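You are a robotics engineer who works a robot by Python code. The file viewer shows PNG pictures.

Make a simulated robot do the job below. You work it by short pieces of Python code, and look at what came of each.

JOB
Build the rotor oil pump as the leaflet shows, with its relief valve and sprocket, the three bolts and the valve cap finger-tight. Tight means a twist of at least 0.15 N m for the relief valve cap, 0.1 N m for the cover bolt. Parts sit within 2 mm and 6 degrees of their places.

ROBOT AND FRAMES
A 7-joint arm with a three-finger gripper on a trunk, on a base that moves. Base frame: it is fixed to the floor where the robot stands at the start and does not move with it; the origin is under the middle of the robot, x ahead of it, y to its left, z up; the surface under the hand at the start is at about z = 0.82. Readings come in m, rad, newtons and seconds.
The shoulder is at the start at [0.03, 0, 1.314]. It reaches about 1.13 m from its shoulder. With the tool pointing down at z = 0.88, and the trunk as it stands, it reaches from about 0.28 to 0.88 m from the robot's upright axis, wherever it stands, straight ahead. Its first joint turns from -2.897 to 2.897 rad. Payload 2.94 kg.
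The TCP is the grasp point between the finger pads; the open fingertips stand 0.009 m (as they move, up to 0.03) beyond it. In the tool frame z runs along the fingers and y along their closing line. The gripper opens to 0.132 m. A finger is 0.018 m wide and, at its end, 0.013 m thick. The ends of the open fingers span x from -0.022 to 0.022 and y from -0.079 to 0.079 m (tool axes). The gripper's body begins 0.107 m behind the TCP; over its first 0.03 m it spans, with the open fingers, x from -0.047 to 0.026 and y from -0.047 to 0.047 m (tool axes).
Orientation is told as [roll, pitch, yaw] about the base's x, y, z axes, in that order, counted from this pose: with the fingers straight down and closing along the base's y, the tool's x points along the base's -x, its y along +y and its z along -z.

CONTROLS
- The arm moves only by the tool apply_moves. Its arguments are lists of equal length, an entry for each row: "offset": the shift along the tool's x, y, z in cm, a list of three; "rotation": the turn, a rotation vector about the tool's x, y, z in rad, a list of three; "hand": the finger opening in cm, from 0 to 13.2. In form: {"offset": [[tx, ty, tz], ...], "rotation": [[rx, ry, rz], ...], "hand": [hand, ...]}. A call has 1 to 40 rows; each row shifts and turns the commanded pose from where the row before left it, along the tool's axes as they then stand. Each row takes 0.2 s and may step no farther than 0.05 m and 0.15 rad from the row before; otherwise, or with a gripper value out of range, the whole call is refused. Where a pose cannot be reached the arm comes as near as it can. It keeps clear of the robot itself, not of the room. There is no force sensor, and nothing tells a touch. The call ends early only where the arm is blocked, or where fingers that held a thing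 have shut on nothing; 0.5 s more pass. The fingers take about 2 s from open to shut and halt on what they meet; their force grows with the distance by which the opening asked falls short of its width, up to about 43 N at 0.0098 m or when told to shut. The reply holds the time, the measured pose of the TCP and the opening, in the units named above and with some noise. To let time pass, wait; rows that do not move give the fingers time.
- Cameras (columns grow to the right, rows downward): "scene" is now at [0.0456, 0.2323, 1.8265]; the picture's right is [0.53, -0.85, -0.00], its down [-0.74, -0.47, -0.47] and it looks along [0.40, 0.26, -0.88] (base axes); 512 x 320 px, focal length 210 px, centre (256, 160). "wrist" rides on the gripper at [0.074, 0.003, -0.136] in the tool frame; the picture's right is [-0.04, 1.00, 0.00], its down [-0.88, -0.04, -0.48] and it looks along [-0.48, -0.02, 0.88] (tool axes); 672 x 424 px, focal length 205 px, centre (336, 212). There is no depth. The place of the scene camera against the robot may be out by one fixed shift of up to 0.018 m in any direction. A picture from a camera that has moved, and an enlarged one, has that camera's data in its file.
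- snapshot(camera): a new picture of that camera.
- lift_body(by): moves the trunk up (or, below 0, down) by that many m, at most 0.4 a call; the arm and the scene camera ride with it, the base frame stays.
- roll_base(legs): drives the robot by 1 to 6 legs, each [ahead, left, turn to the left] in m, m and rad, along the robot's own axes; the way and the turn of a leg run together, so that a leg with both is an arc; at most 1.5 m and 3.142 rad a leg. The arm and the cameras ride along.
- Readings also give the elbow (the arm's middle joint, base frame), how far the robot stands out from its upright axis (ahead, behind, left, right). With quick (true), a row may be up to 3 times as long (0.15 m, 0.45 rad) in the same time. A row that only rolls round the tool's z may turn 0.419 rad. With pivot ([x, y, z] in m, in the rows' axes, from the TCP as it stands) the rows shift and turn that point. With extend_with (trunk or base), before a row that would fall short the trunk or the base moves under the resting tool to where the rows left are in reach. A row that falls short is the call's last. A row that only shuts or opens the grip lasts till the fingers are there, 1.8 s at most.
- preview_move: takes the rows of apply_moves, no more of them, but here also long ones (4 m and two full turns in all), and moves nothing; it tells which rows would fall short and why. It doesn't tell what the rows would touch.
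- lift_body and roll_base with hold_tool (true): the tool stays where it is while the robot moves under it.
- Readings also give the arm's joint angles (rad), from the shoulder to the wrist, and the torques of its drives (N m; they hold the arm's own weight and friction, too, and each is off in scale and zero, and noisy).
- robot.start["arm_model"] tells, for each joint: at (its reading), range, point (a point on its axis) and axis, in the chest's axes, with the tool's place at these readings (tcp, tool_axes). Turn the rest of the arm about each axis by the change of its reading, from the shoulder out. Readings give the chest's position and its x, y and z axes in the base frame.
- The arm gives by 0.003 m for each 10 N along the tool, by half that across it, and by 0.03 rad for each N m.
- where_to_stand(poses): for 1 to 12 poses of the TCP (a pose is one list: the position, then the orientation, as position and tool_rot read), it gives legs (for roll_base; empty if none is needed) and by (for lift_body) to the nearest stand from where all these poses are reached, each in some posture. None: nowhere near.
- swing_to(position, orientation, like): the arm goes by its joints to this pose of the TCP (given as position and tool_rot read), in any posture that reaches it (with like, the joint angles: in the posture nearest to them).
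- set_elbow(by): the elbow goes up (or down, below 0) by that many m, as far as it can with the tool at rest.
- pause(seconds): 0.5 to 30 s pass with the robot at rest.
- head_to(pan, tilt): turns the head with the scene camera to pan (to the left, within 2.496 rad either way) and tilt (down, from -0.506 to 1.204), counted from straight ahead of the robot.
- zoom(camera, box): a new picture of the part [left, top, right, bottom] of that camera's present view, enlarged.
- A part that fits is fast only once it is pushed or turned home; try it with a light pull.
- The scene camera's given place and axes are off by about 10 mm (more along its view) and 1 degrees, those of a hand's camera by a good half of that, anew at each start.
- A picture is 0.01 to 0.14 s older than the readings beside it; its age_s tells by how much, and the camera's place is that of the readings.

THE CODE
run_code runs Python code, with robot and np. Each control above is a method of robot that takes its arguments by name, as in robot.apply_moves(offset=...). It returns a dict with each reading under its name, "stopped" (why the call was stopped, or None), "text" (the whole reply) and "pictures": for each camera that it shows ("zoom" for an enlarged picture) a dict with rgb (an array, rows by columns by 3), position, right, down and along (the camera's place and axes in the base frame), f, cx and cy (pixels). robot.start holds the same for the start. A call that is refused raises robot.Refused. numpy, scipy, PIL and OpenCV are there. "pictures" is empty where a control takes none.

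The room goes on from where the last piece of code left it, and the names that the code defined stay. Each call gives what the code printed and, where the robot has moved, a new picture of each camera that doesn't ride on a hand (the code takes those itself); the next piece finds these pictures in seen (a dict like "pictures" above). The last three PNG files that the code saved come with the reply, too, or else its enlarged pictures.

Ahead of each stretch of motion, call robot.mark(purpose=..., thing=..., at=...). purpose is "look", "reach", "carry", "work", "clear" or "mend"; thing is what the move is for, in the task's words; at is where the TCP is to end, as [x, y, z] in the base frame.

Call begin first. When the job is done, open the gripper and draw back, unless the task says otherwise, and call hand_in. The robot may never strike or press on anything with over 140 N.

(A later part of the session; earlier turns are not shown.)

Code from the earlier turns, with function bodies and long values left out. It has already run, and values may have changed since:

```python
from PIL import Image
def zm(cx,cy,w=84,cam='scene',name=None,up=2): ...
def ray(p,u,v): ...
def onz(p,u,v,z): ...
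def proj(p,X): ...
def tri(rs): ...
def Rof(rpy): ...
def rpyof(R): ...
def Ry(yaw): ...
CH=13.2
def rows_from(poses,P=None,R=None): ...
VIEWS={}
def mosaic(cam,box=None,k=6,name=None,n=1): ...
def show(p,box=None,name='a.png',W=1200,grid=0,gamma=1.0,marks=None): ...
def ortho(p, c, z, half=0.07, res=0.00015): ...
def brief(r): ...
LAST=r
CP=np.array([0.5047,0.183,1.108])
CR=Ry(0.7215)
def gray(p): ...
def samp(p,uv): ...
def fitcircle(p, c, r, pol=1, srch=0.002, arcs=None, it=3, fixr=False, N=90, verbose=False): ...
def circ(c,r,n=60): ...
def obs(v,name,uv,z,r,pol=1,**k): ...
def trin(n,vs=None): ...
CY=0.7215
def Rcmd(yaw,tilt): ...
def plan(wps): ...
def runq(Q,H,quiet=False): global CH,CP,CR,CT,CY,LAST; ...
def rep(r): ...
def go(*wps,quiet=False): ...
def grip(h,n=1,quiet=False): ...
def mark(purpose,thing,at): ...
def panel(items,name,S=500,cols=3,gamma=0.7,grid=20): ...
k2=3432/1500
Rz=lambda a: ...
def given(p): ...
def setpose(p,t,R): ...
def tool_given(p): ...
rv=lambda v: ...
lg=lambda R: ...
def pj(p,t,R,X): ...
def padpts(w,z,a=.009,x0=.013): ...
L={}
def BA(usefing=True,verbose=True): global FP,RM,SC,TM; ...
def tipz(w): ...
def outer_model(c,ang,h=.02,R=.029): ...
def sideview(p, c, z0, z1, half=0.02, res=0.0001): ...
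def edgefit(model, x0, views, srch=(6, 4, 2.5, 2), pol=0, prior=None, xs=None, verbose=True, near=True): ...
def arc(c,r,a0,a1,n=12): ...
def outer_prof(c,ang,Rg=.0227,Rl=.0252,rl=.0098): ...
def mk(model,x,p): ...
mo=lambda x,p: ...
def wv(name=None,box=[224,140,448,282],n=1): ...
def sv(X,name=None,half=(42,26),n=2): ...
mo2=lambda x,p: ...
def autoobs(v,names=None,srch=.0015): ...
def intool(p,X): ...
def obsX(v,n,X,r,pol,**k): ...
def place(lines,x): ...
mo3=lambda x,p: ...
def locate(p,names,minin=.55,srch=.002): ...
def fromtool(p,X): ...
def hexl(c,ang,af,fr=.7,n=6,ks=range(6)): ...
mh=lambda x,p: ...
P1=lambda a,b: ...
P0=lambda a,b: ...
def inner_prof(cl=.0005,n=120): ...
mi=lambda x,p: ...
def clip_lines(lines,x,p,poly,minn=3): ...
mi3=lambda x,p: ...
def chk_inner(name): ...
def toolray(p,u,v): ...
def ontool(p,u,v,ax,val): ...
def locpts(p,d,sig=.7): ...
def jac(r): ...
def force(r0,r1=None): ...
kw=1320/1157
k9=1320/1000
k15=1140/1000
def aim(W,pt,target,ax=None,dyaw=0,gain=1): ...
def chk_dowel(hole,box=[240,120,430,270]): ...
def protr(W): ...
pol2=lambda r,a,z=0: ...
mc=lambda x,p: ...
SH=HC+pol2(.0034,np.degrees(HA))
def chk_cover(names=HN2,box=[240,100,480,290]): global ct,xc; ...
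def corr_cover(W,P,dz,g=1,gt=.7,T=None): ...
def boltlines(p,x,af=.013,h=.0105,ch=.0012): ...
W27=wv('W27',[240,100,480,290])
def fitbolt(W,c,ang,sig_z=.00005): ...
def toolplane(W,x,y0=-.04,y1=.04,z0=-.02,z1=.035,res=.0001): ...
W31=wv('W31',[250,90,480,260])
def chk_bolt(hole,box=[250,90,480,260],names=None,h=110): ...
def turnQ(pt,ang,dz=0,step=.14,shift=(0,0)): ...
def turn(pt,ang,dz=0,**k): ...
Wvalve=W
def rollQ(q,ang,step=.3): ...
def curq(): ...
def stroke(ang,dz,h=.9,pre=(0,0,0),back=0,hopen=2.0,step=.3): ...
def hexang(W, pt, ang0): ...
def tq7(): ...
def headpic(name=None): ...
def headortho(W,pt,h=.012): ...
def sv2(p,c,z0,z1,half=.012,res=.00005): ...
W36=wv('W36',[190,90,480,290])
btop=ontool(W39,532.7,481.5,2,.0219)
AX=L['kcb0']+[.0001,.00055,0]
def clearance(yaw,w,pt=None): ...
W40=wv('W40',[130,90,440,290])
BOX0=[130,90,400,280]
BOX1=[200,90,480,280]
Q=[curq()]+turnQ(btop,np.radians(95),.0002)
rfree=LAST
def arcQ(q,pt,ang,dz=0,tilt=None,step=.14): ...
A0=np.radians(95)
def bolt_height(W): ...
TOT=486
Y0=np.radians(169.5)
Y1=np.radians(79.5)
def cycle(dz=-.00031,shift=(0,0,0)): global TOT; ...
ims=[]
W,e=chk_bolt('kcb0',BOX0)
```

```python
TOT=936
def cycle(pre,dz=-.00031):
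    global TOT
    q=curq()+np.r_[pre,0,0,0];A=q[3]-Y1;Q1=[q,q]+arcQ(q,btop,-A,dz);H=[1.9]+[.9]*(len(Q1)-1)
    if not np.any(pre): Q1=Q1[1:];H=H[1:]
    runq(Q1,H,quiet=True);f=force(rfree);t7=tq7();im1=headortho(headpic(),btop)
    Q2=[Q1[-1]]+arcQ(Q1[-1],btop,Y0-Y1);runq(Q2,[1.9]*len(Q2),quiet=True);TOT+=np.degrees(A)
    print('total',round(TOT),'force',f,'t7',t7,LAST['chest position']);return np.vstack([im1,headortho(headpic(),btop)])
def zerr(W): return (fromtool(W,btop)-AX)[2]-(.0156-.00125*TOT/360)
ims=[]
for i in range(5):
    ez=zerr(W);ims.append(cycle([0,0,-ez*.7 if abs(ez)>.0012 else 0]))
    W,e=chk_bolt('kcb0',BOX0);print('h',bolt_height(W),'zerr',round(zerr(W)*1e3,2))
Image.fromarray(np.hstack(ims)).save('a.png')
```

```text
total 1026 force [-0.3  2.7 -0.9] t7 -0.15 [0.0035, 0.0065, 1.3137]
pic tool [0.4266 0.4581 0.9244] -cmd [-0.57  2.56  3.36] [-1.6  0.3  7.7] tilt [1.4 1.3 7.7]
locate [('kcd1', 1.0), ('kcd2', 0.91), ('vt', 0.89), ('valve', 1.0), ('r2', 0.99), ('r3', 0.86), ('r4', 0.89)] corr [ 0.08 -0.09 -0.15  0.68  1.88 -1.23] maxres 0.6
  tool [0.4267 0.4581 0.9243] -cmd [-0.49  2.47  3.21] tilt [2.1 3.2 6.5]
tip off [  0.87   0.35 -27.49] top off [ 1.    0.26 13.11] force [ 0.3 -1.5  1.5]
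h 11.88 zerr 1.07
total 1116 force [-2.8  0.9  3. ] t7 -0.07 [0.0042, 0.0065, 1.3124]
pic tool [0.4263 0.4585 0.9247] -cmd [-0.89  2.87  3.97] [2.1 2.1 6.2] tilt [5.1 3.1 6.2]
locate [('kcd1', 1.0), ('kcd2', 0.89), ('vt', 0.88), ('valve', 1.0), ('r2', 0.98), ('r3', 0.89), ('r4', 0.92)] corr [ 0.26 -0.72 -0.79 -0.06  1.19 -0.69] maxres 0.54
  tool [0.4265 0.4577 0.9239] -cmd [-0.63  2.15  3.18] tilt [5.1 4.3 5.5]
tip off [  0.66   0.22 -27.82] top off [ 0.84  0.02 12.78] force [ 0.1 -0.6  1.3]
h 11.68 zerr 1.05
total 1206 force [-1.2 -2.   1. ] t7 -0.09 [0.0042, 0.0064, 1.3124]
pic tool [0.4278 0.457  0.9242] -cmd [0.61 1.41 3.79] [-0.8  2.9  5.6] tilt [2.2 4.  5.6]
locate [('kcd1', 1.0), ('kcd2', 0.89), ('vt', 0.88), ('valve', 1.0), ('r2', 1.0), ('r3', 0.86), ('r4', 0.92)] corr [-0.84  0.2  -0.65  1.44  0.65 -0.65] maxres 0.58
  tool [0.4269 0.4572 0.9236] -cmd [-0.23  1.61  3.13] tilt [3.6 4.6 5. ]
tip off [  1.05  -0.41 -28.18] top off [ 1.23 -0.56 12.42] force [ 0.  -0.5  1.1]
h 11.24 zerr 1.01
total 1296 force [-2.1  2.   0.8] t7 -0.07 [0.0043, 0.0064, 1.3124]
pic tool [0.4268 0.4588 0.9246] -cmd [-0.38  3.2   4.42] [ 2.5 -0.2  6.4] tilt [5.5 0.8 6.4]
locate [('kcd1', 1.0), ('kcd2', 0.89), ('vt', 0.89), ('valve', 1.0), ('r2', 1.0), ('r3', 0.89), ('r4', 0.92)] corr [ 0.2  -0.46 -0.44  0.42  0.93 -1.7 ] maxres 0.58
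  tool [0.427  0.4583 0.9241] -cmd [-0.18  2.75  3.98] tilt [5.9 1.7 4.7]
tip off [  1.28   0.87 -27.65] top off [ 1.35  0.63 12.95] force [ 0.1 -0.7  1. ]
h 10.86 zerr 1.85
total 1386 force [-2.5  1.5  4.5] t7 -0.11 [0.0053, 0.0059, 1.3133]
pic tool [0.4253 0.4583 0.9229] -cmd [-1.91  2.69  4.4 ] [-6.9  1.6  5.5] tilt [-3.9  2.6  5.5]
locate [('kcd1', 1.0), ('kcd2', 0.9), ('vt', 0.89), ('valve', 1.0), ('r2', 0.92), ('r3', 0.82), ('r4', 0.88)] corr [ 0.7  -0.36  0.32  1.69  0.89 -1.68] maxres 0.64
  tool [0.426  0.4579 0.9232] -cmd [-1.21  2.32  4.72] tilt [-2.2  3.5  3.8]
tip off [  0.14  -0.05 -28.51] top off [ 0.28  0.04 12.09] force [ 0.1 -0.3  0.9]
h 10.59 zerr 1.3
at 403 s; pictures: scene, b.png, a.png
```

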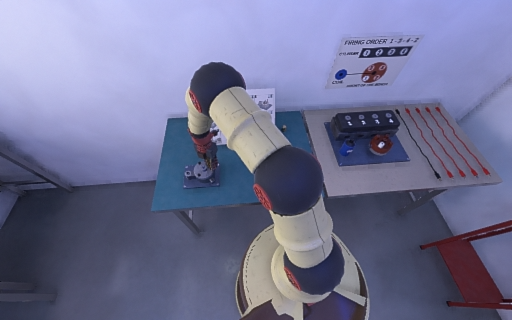

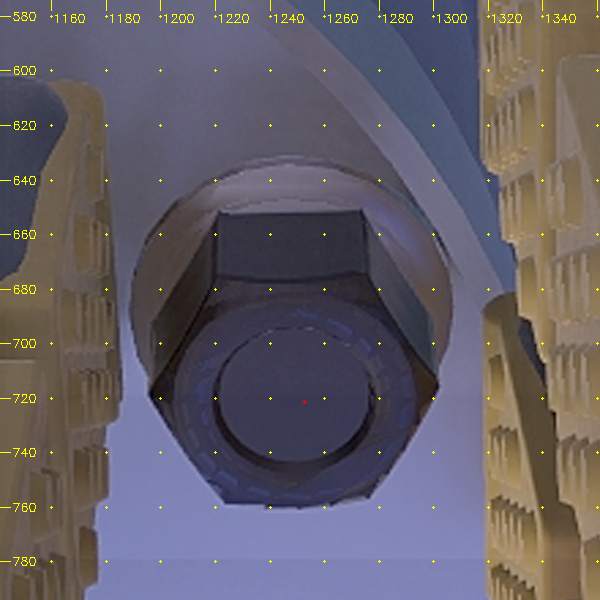

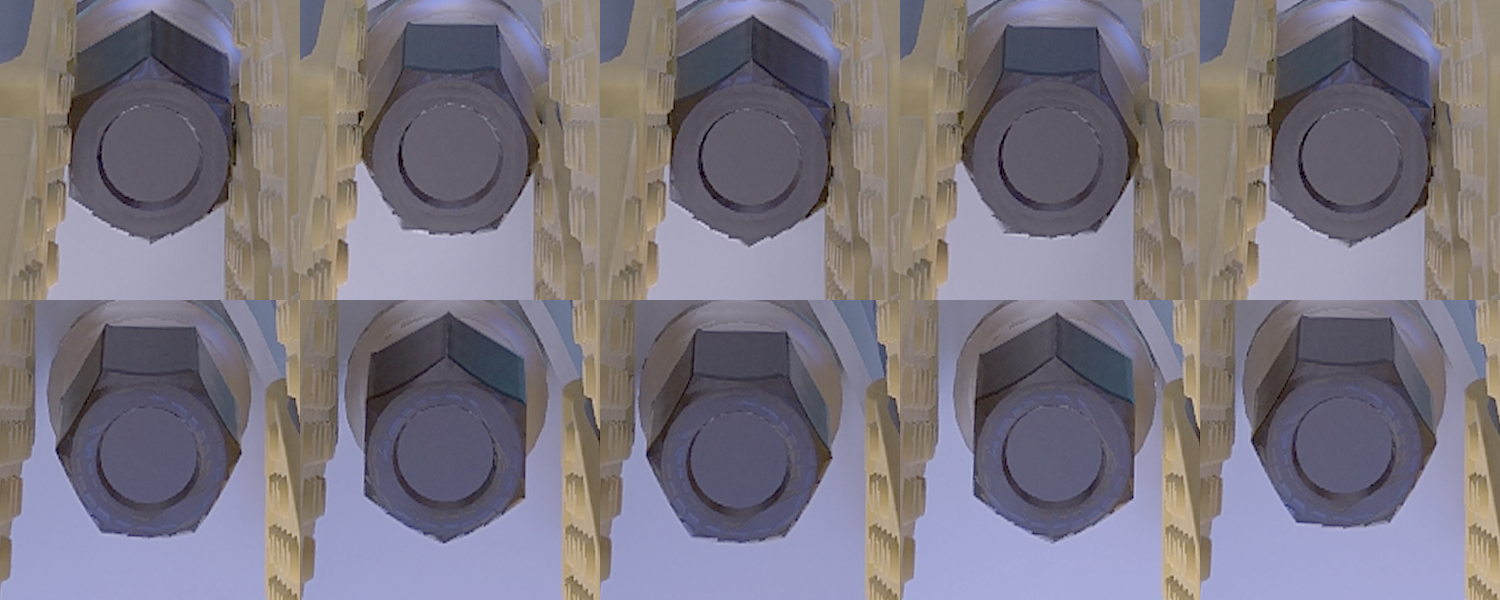

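```python
q=curq()+[0,.0003,-.0008,0,0,0];Q1=[q,q]+arcQ(q,btop,-np.radians(52),-.0002);runq(Q1,[1.9]+[.4]*(len(Q1)-1));ims=[headortho(headpic(),btop)]
for i in range(5):
    if tq7()>.13: break
    Q1=arcQ(curq(),btop,-np.radians(7.5));runq(Q1,[.4]*len(Q1));ims.append(headortho(headpic(),btop))
print(force(rfree))
Image.fromarray(np.hstack(ims)).save('a.png')
```

```text
t 405.9 cmd [0.4242 0.4516 0.9175] 2.051 dpos mm [-0.9  2.   5.5] drot mrad [ 2. -2.  6.] w 0.0148 tq [-1.36, -27.35, -22.32, -9.8, 0.08, -0.55, -0.04] j7 -1.243
t 406.8 cmd [0.4235 0.4513 0.9175] 1.92 dpos mm [-1.3  2.5  5.9] drot mrad [-0. -3.  9.] w 0.0148 tq [-0.71, -27.11, -23.02, -10.31, 0.18, -0.74, -0.06] j7 -1.105
t 407.6 cmd [0.4227 0.4511 0.9175] 1.789 dpos mm [-1.3  1.2  5.5] drot mrad [-3. -5. 13.] w 0.0148 tq [0.16, -28.04, -22.69, -9.9, 0.16, -1.03, -0.04] j7 -0.97
t 408.4 cmd [0.422  0.451  0.9175] 1.658 dpos mm [-2.3  1.7  5. ] drot mrad [-0.  2.  6.] w 0.0148 tq [-0.89, -29.38, -24.04, -10.57, -0.47, -0.84, 0.12] j7 -0.853
t 409.1 cmd [0.4212 0.4509 0.9175] 1.527 dpos mm [-0.5  2.   4.3] drot mrad [-1.  4.  4.] w 0.0138 tq [1.58, -29.43, -23.88, -10.65, -0.19, -0.77, -0.19] j7 -0.717
t 409.8 cmd [0.4204 0.451  0.9175] 1.396 dpos mm [-1.   0.8  4.6] drot mrad [-2.  3.  7.] w 0.0133 tq [0.27, -29.5, -24.49, -11.04, -0.34, -0.89, -0.25] j7 -0.583
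[-2.8 -0.4  0.4]
at 410 s; pictures: scene, a.png
```

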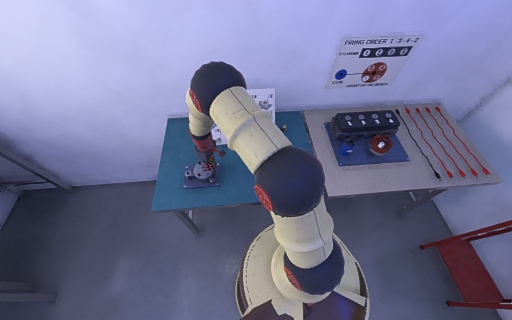

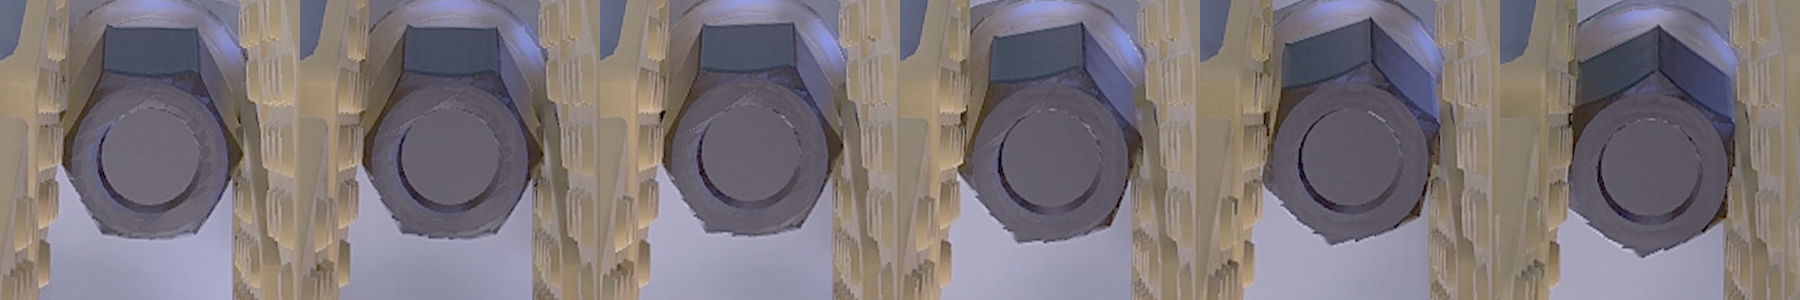

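```python
q=curq();Q2=[q]+arcQ(q,btop,np.radians(57));runq(Q2,[1.9]*len(Q2));ims=[headortho(headpic(),btop)];rfree=LAST
q=curq();Q1=[q]+arcQ(q,btop,-np.radians(5));runq(Q1,[.3]*len(Q1));ims.append(headortho(headpic(),btop))
def twist():
    F=force(rfree);return tq7()+.09-(-np.cross(CR@btop,F)[2])*-1
print(force(rfree))
for i in range(4):
    if tq7()>.15: break
    Q1=arcQ(curq(),btop,-np.radians(4));runq(Q1,[.3]*len(Q1));ims.append(headortho(headpic(),btop));print(force(rfree))
Image.fromarray(np.hstack(ims)).save('a.png')
```

```text
t 412.7 cmd [0.4258 0.4529 0.9175] 2.391 dpos mm [-1.7  2.4  4.1] drot mrad [-2.  1.  4.] w 0.019 tq [-0.5, -28.38, -23.0, -9.1, 0.1, -0.45, -0.02] j7 -1.574
t 414.4 cmd [0.4254 0.4525 0.9175] 2.304 dpos mm [-0.7  1.6  4.8] drot mrad [-2.  1. 15.] w 0.0127 tq [0.27, -28.75, -22.5, -8.79, -0.06, -0.07, 0.08] j7 -1.501
[-0.   1.8 -1.3]
t 415.2 cmd [0.4251 0.4523 0.9175] 2.234 dpos mm [-0.7  1.4  4.8] drot mrad [-1.  0. 18.] w 0.0127 tq [1.86, -28.93, -23.08, -9.1, -0.06, -0.32, 0.18] j7 -1.435
[-1.5  2.1 -1.1]
at 415 s; pictures: scene, a.png
```

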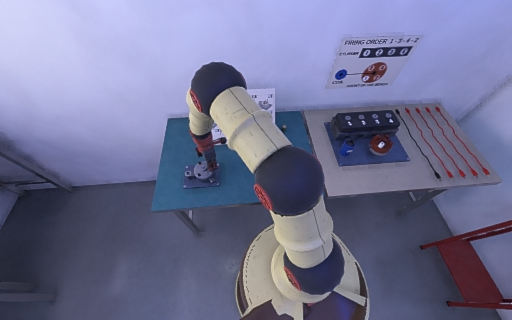

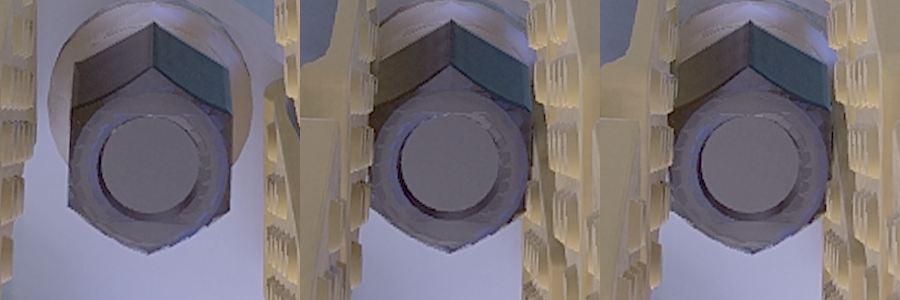

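```python
mark('clear','cover bolt',[CP[0],CP[1],.965])
grip(1.9,1,quiet=True);go(dict(p=[CP[0],CP[1],.961],v=.06))
HN4=['kcd1','kcd2','vt','valve','r1','r2','r3','r4']
W41=wv('W41',[130,40,440,290]);locate(W41,HN4,minin=.75)
Xs,_=tri([ray(VIEWS['W13'],167*kw,614*kw),ray(VIEWS['W9'],452*k9,696*k9),ray(VIEWS['W15'],164*k15,523*k15),ray(VIEWS['W2'],1161*k2,842*k2)]);print(Xs,_)
vs=[VIEWS[v] for v in('W9','W13','W15','W19')]
Image.fromarray(np.hstack([ortho(p,Xs,Xs[2],.03,.00015) for p in vs])).save('b.png')
show(W41,name='a.png',gamma=.7,W=1000,marks=[proj(W41,Xs)])
Image.fromarray(np.hstack([sv2(VIEWS['W3'],Xs,.805,.845,.03,.0001),sv2(VIEWS['W2'],Xs,.805,.845,.03,.0001)])).save('c.png')
```

```text
t 417.4 cmd [0.4251 0.4523 0.961 ] 2.234 dpos mm [-1.4  1.8  4.9] drot mrad [-4. -1.  6.] w 0.0191 tq [-0.85, -27.31, -23.33, -10.17, 0.05, -0.23, -0.12] j7 -1.417
pic tool [0.422  0.4537 0.9647] -cmd [-3.09  1.46  3.67] [-3.3  1.2  5.5] tilt [-0.3  2.2  5.5]
locate [('kcd1', 1.0), ('r1', 0.89), ('r2', 1.0), ('r3', 0.86), ('r4', 0.97)] corr [ 1.84  0.86  0.22  1.23 -0.46 -0.05] maxres 0.33
  tool [0.4238 0.4546 0.9649] -cmd [-1.25  2.33  3.9 ] tilt [0.9 1.7 5.4]
[0.536  0.5305 0.8335] [np.float64(0.00012294685918509639), np.float64(8.319035838786165e-05), np.float64(0.00017641155180991212), np.float64(0.00031075494985227724)]
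at 417 s; pictures: scene, b.png, a.png, c.png
```

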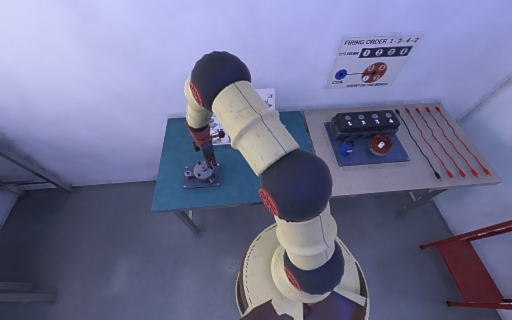

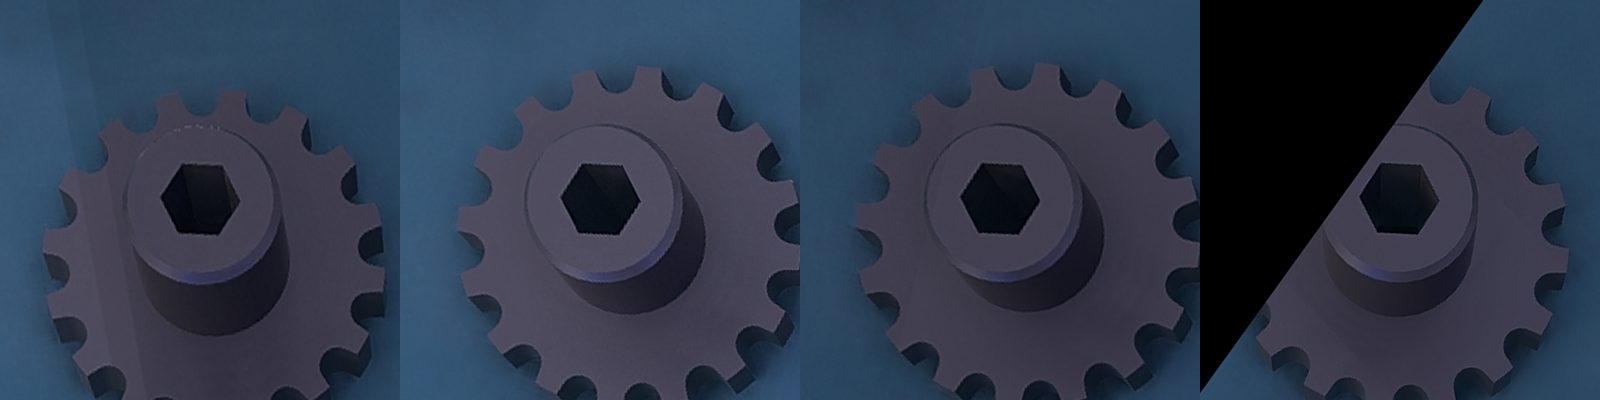

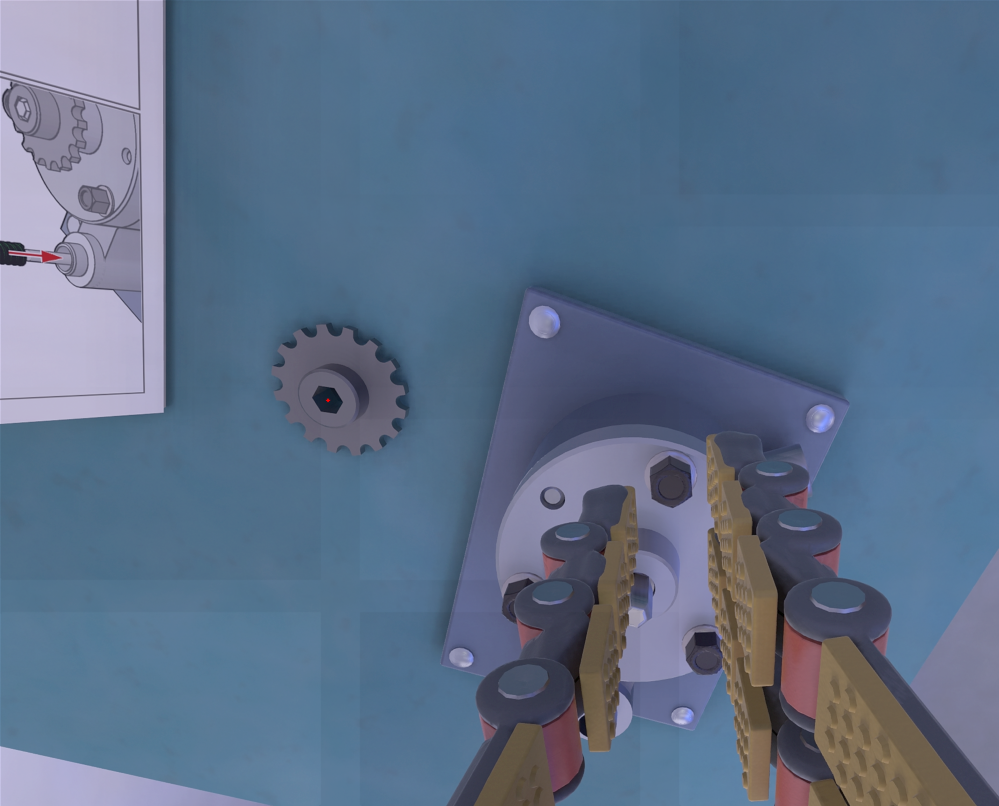

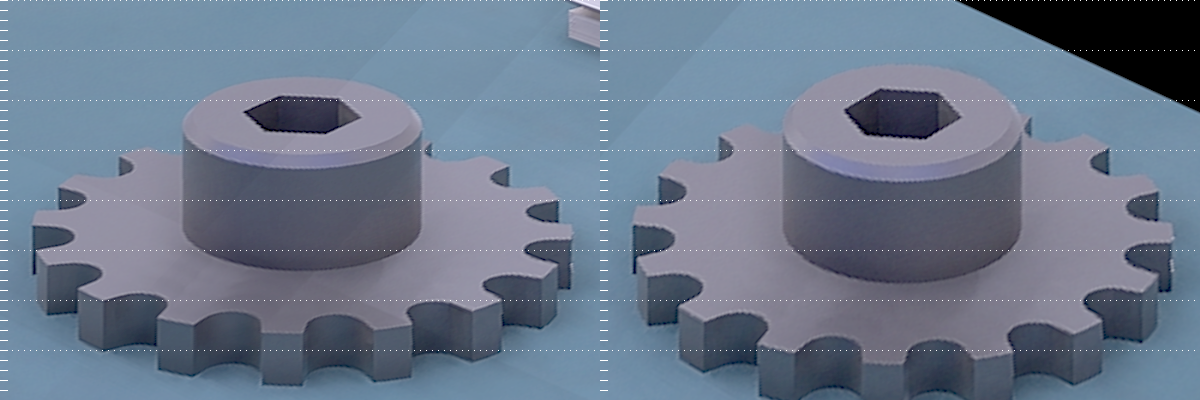

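```python
xs_=edgefit(mh,np.r_[Xs,np.radians(-2),.0104],vs[:3]+[W41],pol=1);print('sprocket',np.degrees(xs_[3]))
sv_=[W40,W36,W31]
for p in sv_: x=edgefit(mh,np.r_[SH[:2],.9226,np.radians(107.5),.0066],[p],srch=(5,3,2),prior=[.002,.002,.00005,.2,.001]);print(np.degrees(x[3]),(x[:2]-SH[:2])*1e3)
xh=edgefit(mh,np.r_[SH[:2],.9226,np.radians(107.5),.0066],sv_,srch=(5,3,2));print(np.degrees(xh[3]),(xh[:2]-SH[:2])*1e3)
panel([(p,proj(p,xh[:3]),55,[mk(mh,xh,p)]) for p in sv_],'b.png',S=450,grid=0)
OFF=np.array([-.0012,.0022,.0035]);yw=.62;gp=np.array([0,.0004,.0293-.0095]);T=xs_[:3]-Ry(yw)@gp-OFF
mark('reach','sprocket',T+OFF)
go(dict(p=[T[0],T[1],.958],yaw=yw,tilt=[.003,-.002],v=.12,w=.54,hand=3.6),dict(p=T+[0,0,.022],v=.06,ov=.5))
W42=wv('W42',[190,30,420,260]);locate(W42,['r2','r4'])
mh4=lambda x,p:hexl(x[:3],x[3],xs_[4])
x=edgefit(mh4,xs_[:4],[W42],srch=(12,6,3,2),pol=1,prior=[.003,.003,.00005,.2]);print((x-xs_[:4])*1e3)
show(W42,name='a.png',gamma=.7,W=900,marks=[mk(mh4,x,W42)])
```

```text
fit [0.53624, 0.53054, 0.83328, -0.05269, 0.01044] inl 1.0 med 0.17
sprocket -3.018734309743962
fit [0.4093, 0.49417, 0.9226, 1.88543, 0.00706] inl 0.94 med 0.23
108.02743782698002 [ 0.1023 -0.1471]
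fit [0.40912, 0.49469, 0.9226, 1.89329, 0.00651] inl 0.78 med 0.19
108.4777414665095 [-0.0839  0.3655]
fit [0.40911, 0.49442, 0.9226, 1.85474, 0.00656] inl 0.75 med 0.21
106.26885705978879 [-0.0944  0.1042]
fit [0.40937, 0.49446, 0.92275, 1.90293, 0.00661] inl 0.72 med 0.4
109.03002808160561 [0.1717 0.1382]
t 421.8 cmd [0.5377 0.528  0.8716] 0.62 dpos mm [-1.3  2.6  3.7] drot mrad [-4. -2.  8.] w 0.0358 tq [-0.87, -35.38, -24.78, -11.53, 0.12, -0.42, -0.1] j7 0.159
pic tool [0.5366 0.531  0.8761] -cmd [-1.04  2.99  4.48] [-6.1 -1.   9.5] tilt [-3.1 -3.   9.5]
locate [('r2', 0.99)] corr [-0.97  0.09 -0.05  0.02  0.12 -0.22] maxres 0.01
  tool [0.5357 0.5311 0.876 ] -cmd [-2.01  3.08  4.43] tilt [-3.1 -2.9  9.3]
fit [0.53634, 0.53093, 0.83328, -0.05035] inl 1.0 med 0.2
[0.0958 0.3968 0.0033 2.3328]
at 422 s; pictures: scene, b.png, a.png
```

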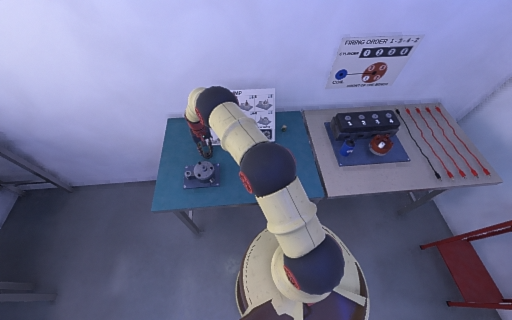

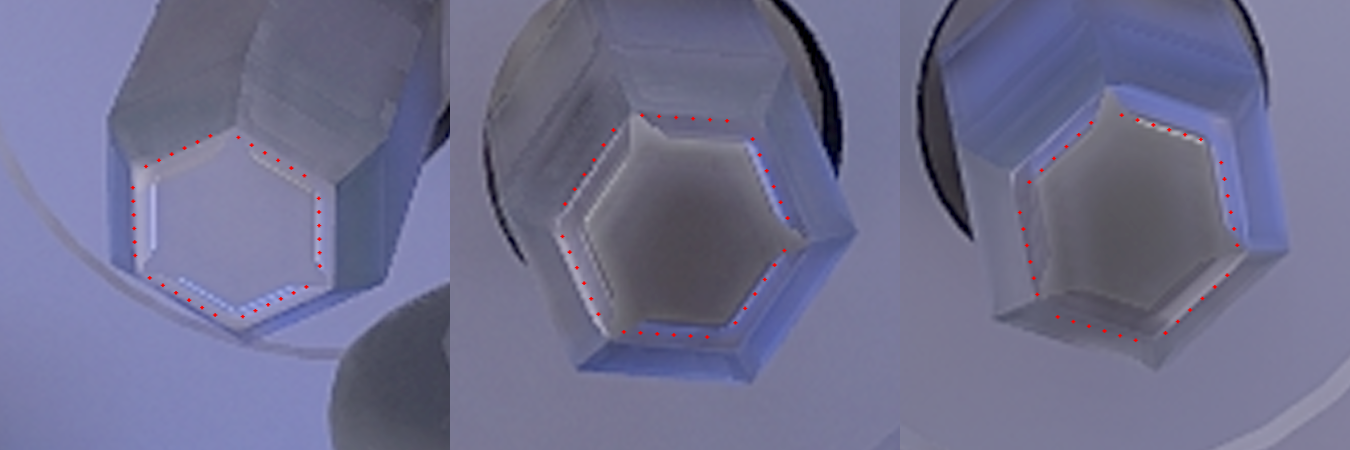

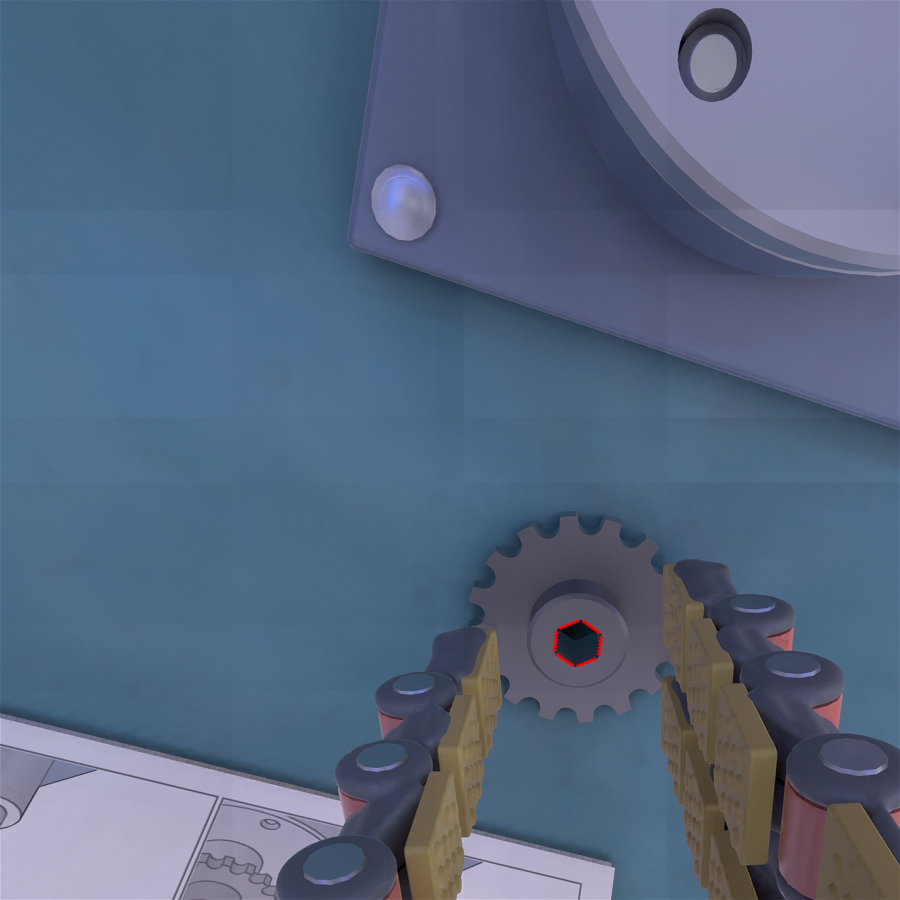

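```python
gp=np.array([0,.0004,.0204]);go(dict(aim(W42,gp,x[:3]),v=.03))
W43=wv('W43',[190,30,420,260]);locate(W43,['r2'])
x=edgefit(mh4,xs_[:4],[W43],srch=(12,6,3,2),pol=1,prior=[.003,.003,.00005,.2]);st=intool(W43,x[:3]);print(st*1e3)
f=fitcircle(W43,x[:3]-[0,0,.012],.012,0,.001,arcs=[(160,270)]);print(f['inl'],f['r'])
if np.linalg.norm(st[:2]-gp[:2])<.0015 and f['inl']>.8:
    grip(1.4,2);W43=wv('W43',[190,30,420,260]);locate(W43,['r2'])
    x=edgefit(mh4,xs_[:4],[W43],srch=(12,6,3,2),pol=1,prior=[.003,.003,.00005,.2]);st=intool(W43,x[:3]);print(st*1e3,np.degrees(x[3]))
panel([(W43,proj(W43,x[:3]),260,[mk(mh4,x,W43)])],'a.png',S=800,cols=1,grid=0)
```

```text
t 422.8 cmd [0.5385 0.5276 0.8493] 0.62 dpos mm [-2.3  3.5  5.2] drot mrad [-5. -1.  8.] w 0.0358 tq [-0.59, -34.23, -24.5, -11.36, 0.26, -0.48, -0.13] j7 0.157
pic tool [0.5378 0.5323 0.8536] -cmd [-0.7   4.74  4.37] [-4.9 -1.1  7.4] tilt [-1.9 -3.1  7.4]
locate [('r2', 0.91)] corr [-1.44 -1.89  0.36 -0.2   0.15 -0.01] maxres 0.03
  tool [0.5364 0.5304 0.854 ] -cmd [-2.13  2.85  4.73] tilt [-2.1 -3.   7.4]
fit [0.53622, 0.53039, 0.83328, -0.05416] inl 1.0 med 0.02
[ 0.1979  0.1253 20.6974]
1.0 0.012028068404914136
t 423.9 cmd [0.5385 0.5276 0.8493] 0.62 dpos mm [-2.5  2.6  5. ] drot mrad [-5. -1.  8.] w 0.0228 tq [-0.56, -34.82, -23.79, -10.53, -0.09, -0.32, -0.07] j7 0.157
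pic tool [0.5382 0.5326 0.853 ] -cmd [-0.32  5.04  3.78] [-5.3 -0.   6.7] tilt [-2.3 -2.   6.7]
locate [('r2', 0.93)] corr [-1.39 -1.9   0.38 -0.2   0.15 -0.  ] maxres 0.03
  tool [0.5368 0.5307 0.8534] -cmd [-1.71  3.14  4.16] tilt [-2.5 -1.9  6.7]
fit [0.53647, 0.53084, 0.83328, -0.05274] inl 1.0 med 0.1
[ 0.2235  0.3544 20.1229] -3.022020528482644
at 424 s; pictures: scene, a.png
```

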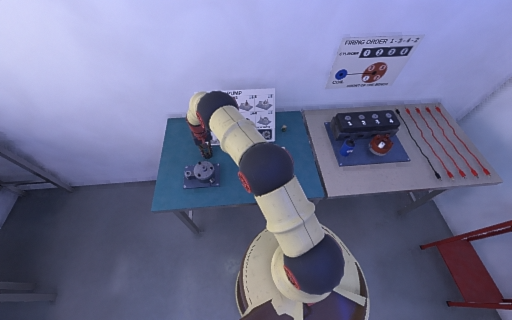

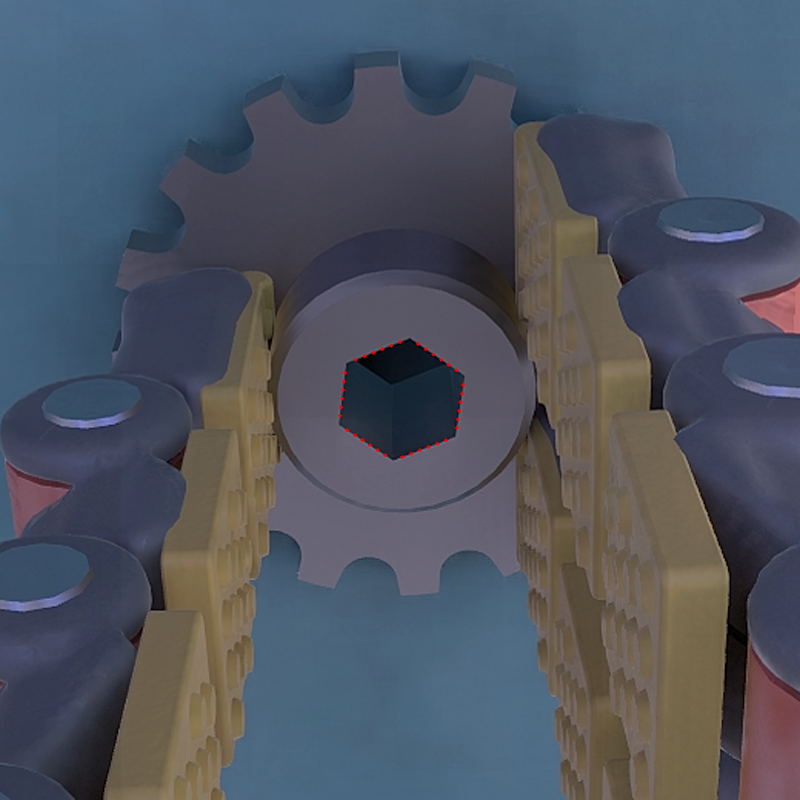

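```python
yw=.458;ST=np.r_[SH[:2]+[0,.0001],.9228];T=ST-Ry(yw)@[st[0],st[1],0]-OFF
mark('carry','sprocket',[ST[0],ST[1],.943])
go(dict(p=[CP[0],CP[1],.98],v=.09),dict(p=[T[0],T[1],.98],yaw=yw,tilt=[.004,-.001],v=.11,ov=.45),dict(p=[T[0],T[1],.963],v=.03,ov=.25))
SM=[(m,1) for m in hexl([0,0,0],0,xs_[4])]
def chk_spr():
    global st
    W=wv('Ws',[230,110,480,280]);locate(W,HN4,minin=.75)
    x=edgefit(mh4,np.r_[fromtool(W,st),np.radians(-3)+CY-.62],[W],srch=(5,3,2),pol=1,prior=[.003,.003,.00005,.2]);print('intool',intool(W,x[:3])*1e3,'hex',np.degrees(x[3])+120)
    e=fromtool(W,st+[0,0,.017])-ST;print('bottom off',(e*1e3).round(2),'above boss',round((e[2]+ST[2]-L['kcc'][2])*1e3,2),'force',force(rfree))
    show(W,name='a.png',gamma=.7,W=1000,marks=[mk(mh4,x,W)]);return W,e,x
rfree=LAST;W,e,x=chk_spr()
```

```text
t 427.5 cmd [0.4108 0.492  0.963 ] 0.458 dpos mm [0.4 1.  4.9] drot mrad [-4. -3. 11.] w 0.0228 tq [-0.44, -28.75, -24.66, -11.22, 0.13, -0.3, -0.11] j7 0.417
pic tool [0.4114 0.4939 0.9698] -cmd [0.64 1.91 6.83] [-2.9 -3.4  9.5] tilt [ 1.1 -4.3  9.5]
locate [('kcd2', 1.0), ('valve', 1.0), ('r2', 1.0), ('r3', 1.0), ('r4', 1.0)] corr [-0.58 -0.92 -1.71 -1.2   0.29  1.03] maxres 0.47
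  tool [0.4108 0.493  0.9681] -cmd [0.06 0.99 5.12] tilt [-0.  -4.  10.6]
fit [0.41055, 0.49321, 0.94799, -0.20511] inl 0.72 med 0.15
intool [ 0.2134  0.3572 20.1219] hex 108.24798114551501
bottom off [ 1.41 -1.22  8.19] above boss 25.68 force [-0. -0. -0.]
at 428 s; pictures: scene, a.png
```

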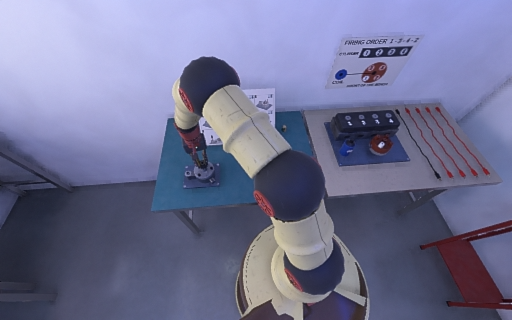

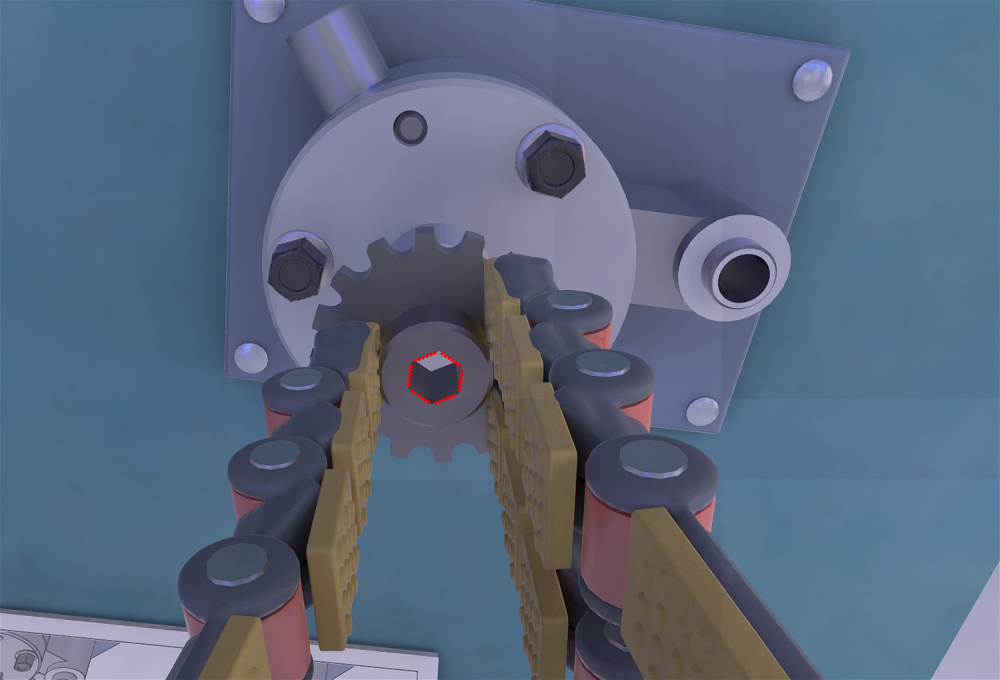

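```python
go(dict(aim(W,st+[0,0,.017],ST+[0,0,.001],dyaw=-.008),T=.8));rfree=LAST;W,e,x=chk_spr()
if np.linalg.norm(e[:2])<.0013:
    p0=CP-np.r_[e[:2]*.7,0];go(dict(p=p0-[0,0,.0015],T=.5),dict(p=p0-[0,0,.008],v=.012,ov=.15));W,e,x=chk_spr()
    if e[2]<-.0055:
        go(dict(p=CP+np.r_[-e[:2]*.5,-(e[2]+ST[2]-L['kcc'][2])-.001],v=.012));W,e,x=chk_spr()
```

```text
t 428.6 cmd [0.4093 0.4932 0.9558] 0.45 dpos mm [0.5 0.7 5. ] drot mrad [ 1.  0. 13.] w 0.0228 tq [-1.33, -29.28, -24.61, -11.2, 0.1, -0.51, -0.04] j7 0.417
pic tool [0.4103 0.4944 0.9587] -cmd [1.   1.21 2.9 ] [ 2.1  0.7 10.8] tilt [ 6.1 -0.3 10.8]
locate [('kcd2', 1.0), ('vt', 1.0), ('valve', 1.0), ('r2', 1.0), ('r3', 1.0), ('r4', 1.0)] corr [-0.29 -0.42  0.83  0.23 -1.13 -0.9 ] maxres 0.41
  tool [0.4101 0.494  0.9595] -cmd [0.71 0.79 3.73] tilt [ 6.3 -1.4  9.9]
fit [0.40973, 0.49436, 0.93942, -0.21807] inl 0.78 med 0.17
intool [ 0.2203  0.366  20.1213] hex 107.50537258091659
bottom off [ 0.55  0.04 -0.38] above boss 17.1 force [-0. -0. -0.]
t 429.9 cmd [0.409  0.4932 0.9478] 0.45 dpos mm [0.6 1.  3.3] drot mrad [-1. -2. 10.] w 0.0228 tq [-3.01, -30.41, -24.71, -11.94, 0.45, -1.11, -0.05] j7 0.426
pic tool [0.4078 0.4953 0.95  ] -cmd [-1.17  2.08  2.24] [-0.8  0.3 11.5] tilt [ 3.2 -0.7 11.5]
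locate [('kcd2', 1.0), ('vt', 1.0), ('valve', 1.0), ('r2', 1.0), ('r3', 1.0), ('r4', 1.0)] corr [ 1.37 -1.2   0.69 -0.53 -1.16 -0.81] maxres 0.48
  tool [0.4092 0.4941 0.9507] -cmd [0.19 0.89 2.92] tilt [ 2.6 -1.9 10.7]
fit [0.40883, 0.49434, 0.93061, -0.22136] inl 0.78 med 0.02
intool [ 0.2279  0.3509 20.1217] hex 107.31716079400394
bottom off [-0.33 -0.03 -9.19] above boss 8.3 force [ 0.7 -3.1  1. ]
t 430.9 cmd [0.4091 0.4932 0.9385] 0.45 dpos mm [ 0.1 -0.   5.1] drot mrad [-2. -1. 10.] w 0.0228 tq [-1.28, -30.09, -25.57, -12.58, 0.42, -1.4, -0.11] j7 0.422
pic tool [0.4109 0.495  0.941 ] -cmd [1.75 1.82 2.47] [-2.4  0.5 10.9] tilt [ 1.6 -0.5 10.9]
locate [('kcd2', 1.0), ('valve', 0.99), ('r2', 1.0), ('r3', 0.8), ('r4', 0.86)] corr [-1.54 -0.92  1.72  1.14 -0.98  0.13] maxres 0.44
  tool [0.4093 0.4941 0.9427] -cmd [0.21 0.9  4.19] tilt [ 2.8 -1.5 11. ]
fit [0.40899, 0.49435, 0.92258, -0.22272] inl 1.0 med 0.19
intool [ 0.2522  0.3492 20.1207] hex 107.23933569110758
bottom off [ -0.16  -0.   -17.22] above boss 0.27 force [-1.  -3.2  1.3]
at 431 s; pictures: scene, a.png
```

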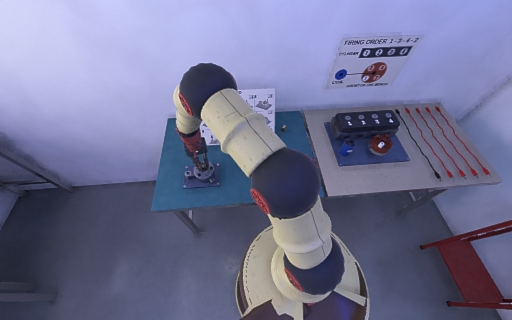

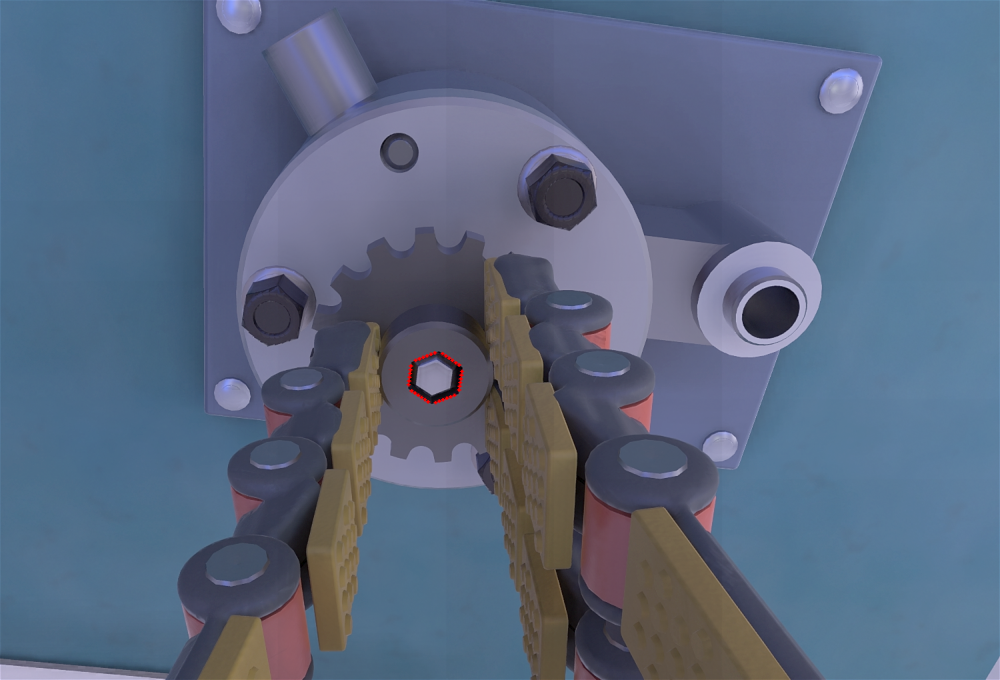

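```python
mark('work','sprocket',CP+OFF)
z0=CP[2];go(dict(p=CP+[0,.0002,-.006],T=.8));W,e,x=chk_spr()
go(dict(p=np.r_[CP[:2],z0+.0022],T=.8));W,e,x=chk_spr()
Image.fromarray(np.hstack([sv2(p,L['valve'],.80,.92,.012,.00015) for p in(Wvalve,W27)])).save('b.png')
```

```text
t 431.9 cmd [0.4091 0.4934 0.9325] 0.45 dpos mm [0.2 0.5 9.5] drot mrad [-3. -3. 10.] w 0.0228 tq [-2.12, -24.34, -21.1, -10.42, 0.35, -1.64, -0.12] j7 0.426
pic tool [0.4097 0.4944 0.9413] -cmd [0.52 0.96 8.77] [-3.5 -0.  10.8] tilt [ 0.5 -1.  10.8]
locate [('kcd2', 1.0), ('vt', 1.0), ('valve', 1.0), ('r2', 1.0), ('r3', 0.96), ('r4', 0.86)] corr [-0.3  -0.22  0.45  1.15 -1.12 -0.32] maxres 0.39
  tool [0.4094 0.4941 0.9417] -cmd [0.22 0.74 9.22] tilt [ 1.6 -2.1 10.5]
fit [0.40903, 0.49439, 0.92161, -0.22085] inl 1.0 med 0.01
intool [ 0.2297  0.364  20.1217] hex 107.34649359925157
bottom off [ -0.13  -0.   -18.19] above boss -0.71 force [-1.4 -4.1 11.5]
t 432.8 cmd [0.4091 0.4934 0.9407] 0.45 dpos mm [0.2 0.6 1.3] drot mrad [-4. -2. 10.] w 0.0228 tq [-2.77, -32.43, -27.09, -13.75, 0.67, -1.51, -0.1] j7 0.428
pic tool [0.4096 0.4944 0.9413] -cmd [0.51 1.03 0.59] [-4.7  0.7 11.2] tilt [-0.7 -0.3 11.2]
locate [('kcd2', 1.0), ('vt', 1.0), ('valve', 1.0), ('r2', 1.0), ('r3', 0.98), ('r4', 0.84)] corr [-0.31 -0.22  0.44  1.11 -1.02 -0.37] maxres 0.37
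  tool [0.4093 0.4942 0.9417] -cmd [0.2  0.81 1.03] tilt [ 0.4 -1.3 10.9]
fit [0.40899, 0.49444, 0.92162, -0.21874] inl 1.0 med 0.01
intool [ 0.2283  0.3529 20.122 ] hex 107.4671479274694
bottom off [ -0.18   0.03 -18.18] above boss -0.69 force [ 0.3 -4.9 -1.9]
at 433 s; pictures: scene, a.png, b.png
```

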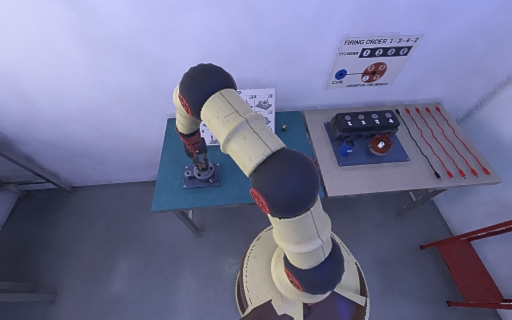

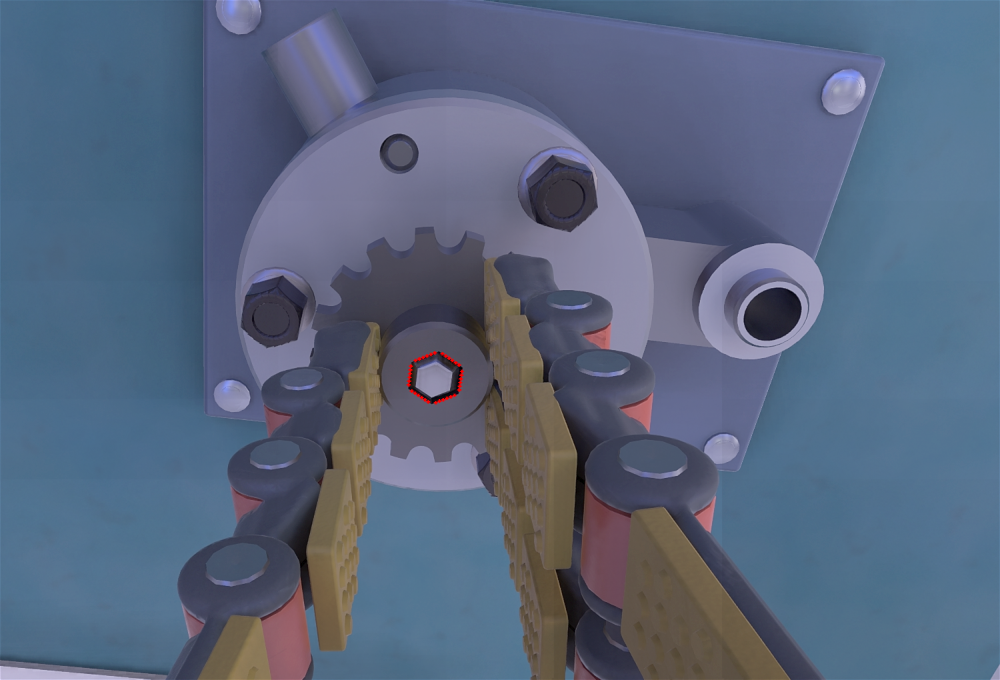

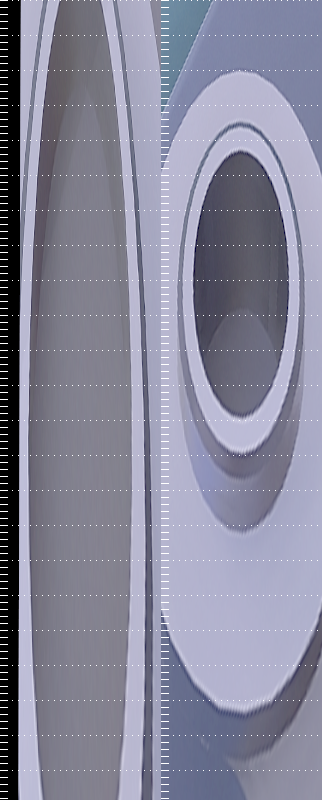

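```python
mark('clear','sprocket',[CP[0],CP[1],.968])
go(dict(p=CP+[0,0,-.002],hand=3.1,T=.4),quiet=True);grip(3.1,1,quiet=True)
OFF=np.array([-.0008,.0018,.004]);PL=L['plunger'].copy();yw=.38;gp=np.array([.0065,0,.0135]);T=PL-Ry(yw)@gp-OFF
Q,H=plan([dict(p=[CP[0],CP[1],.966],v=.05),dict(p=[T[0],T[1],.962],yaw=yw,tilt=[.004,-.001],v=.16,ov=.15),dict(p=T+[0,0,.024],v=.05,ov=.6)])
mark('reach','relief valve plunger',T+OFF);runq(Q,[3.1 if q[1]>.47 else 1.8 for q in Q])
W44=wv('W44',[190,110,400,250]);locate(W44,['rA','rB']);print(intool(W44,PL)*1e3)
show(W44,name='a.png',gamma=.7,W=1260,grid=50,marks=[proj(W44,np.array([L[n] for n in('plunger','spring','rA','rB')]))])
```

```text
t 438.6 cmd [0.6212 0.2349 0.9026] 0.38 dpos mm [1.2 3.  4.8] drot mrad [-4.  1. 11.] w 0.018 tq [-0.92, -31.56, -23.8, -10.08, -0.02, -0.5, -0.07] j7 -0.045
pic tool [0.6224 0.2387 0.9072] -cmd [1.23 3.78 4.61] [-3.6  0.9 12.3] tilt [ 0.4 -0.  12.3]
locate [('rA', 1.0), ('rB', 1.0)] corr [ 0.26  0.43  0.1  -0.03 -0.09  0.29] maxres 0.07
  tool [0.6227 0.2391 0.9073] -cmd [1.49 4.21 4.71] tilt [ 0.4 -0.1 12.6]
[ 9.5463 -1.2789 38.2071]
at 439 s; pictures: scene, a.png
```

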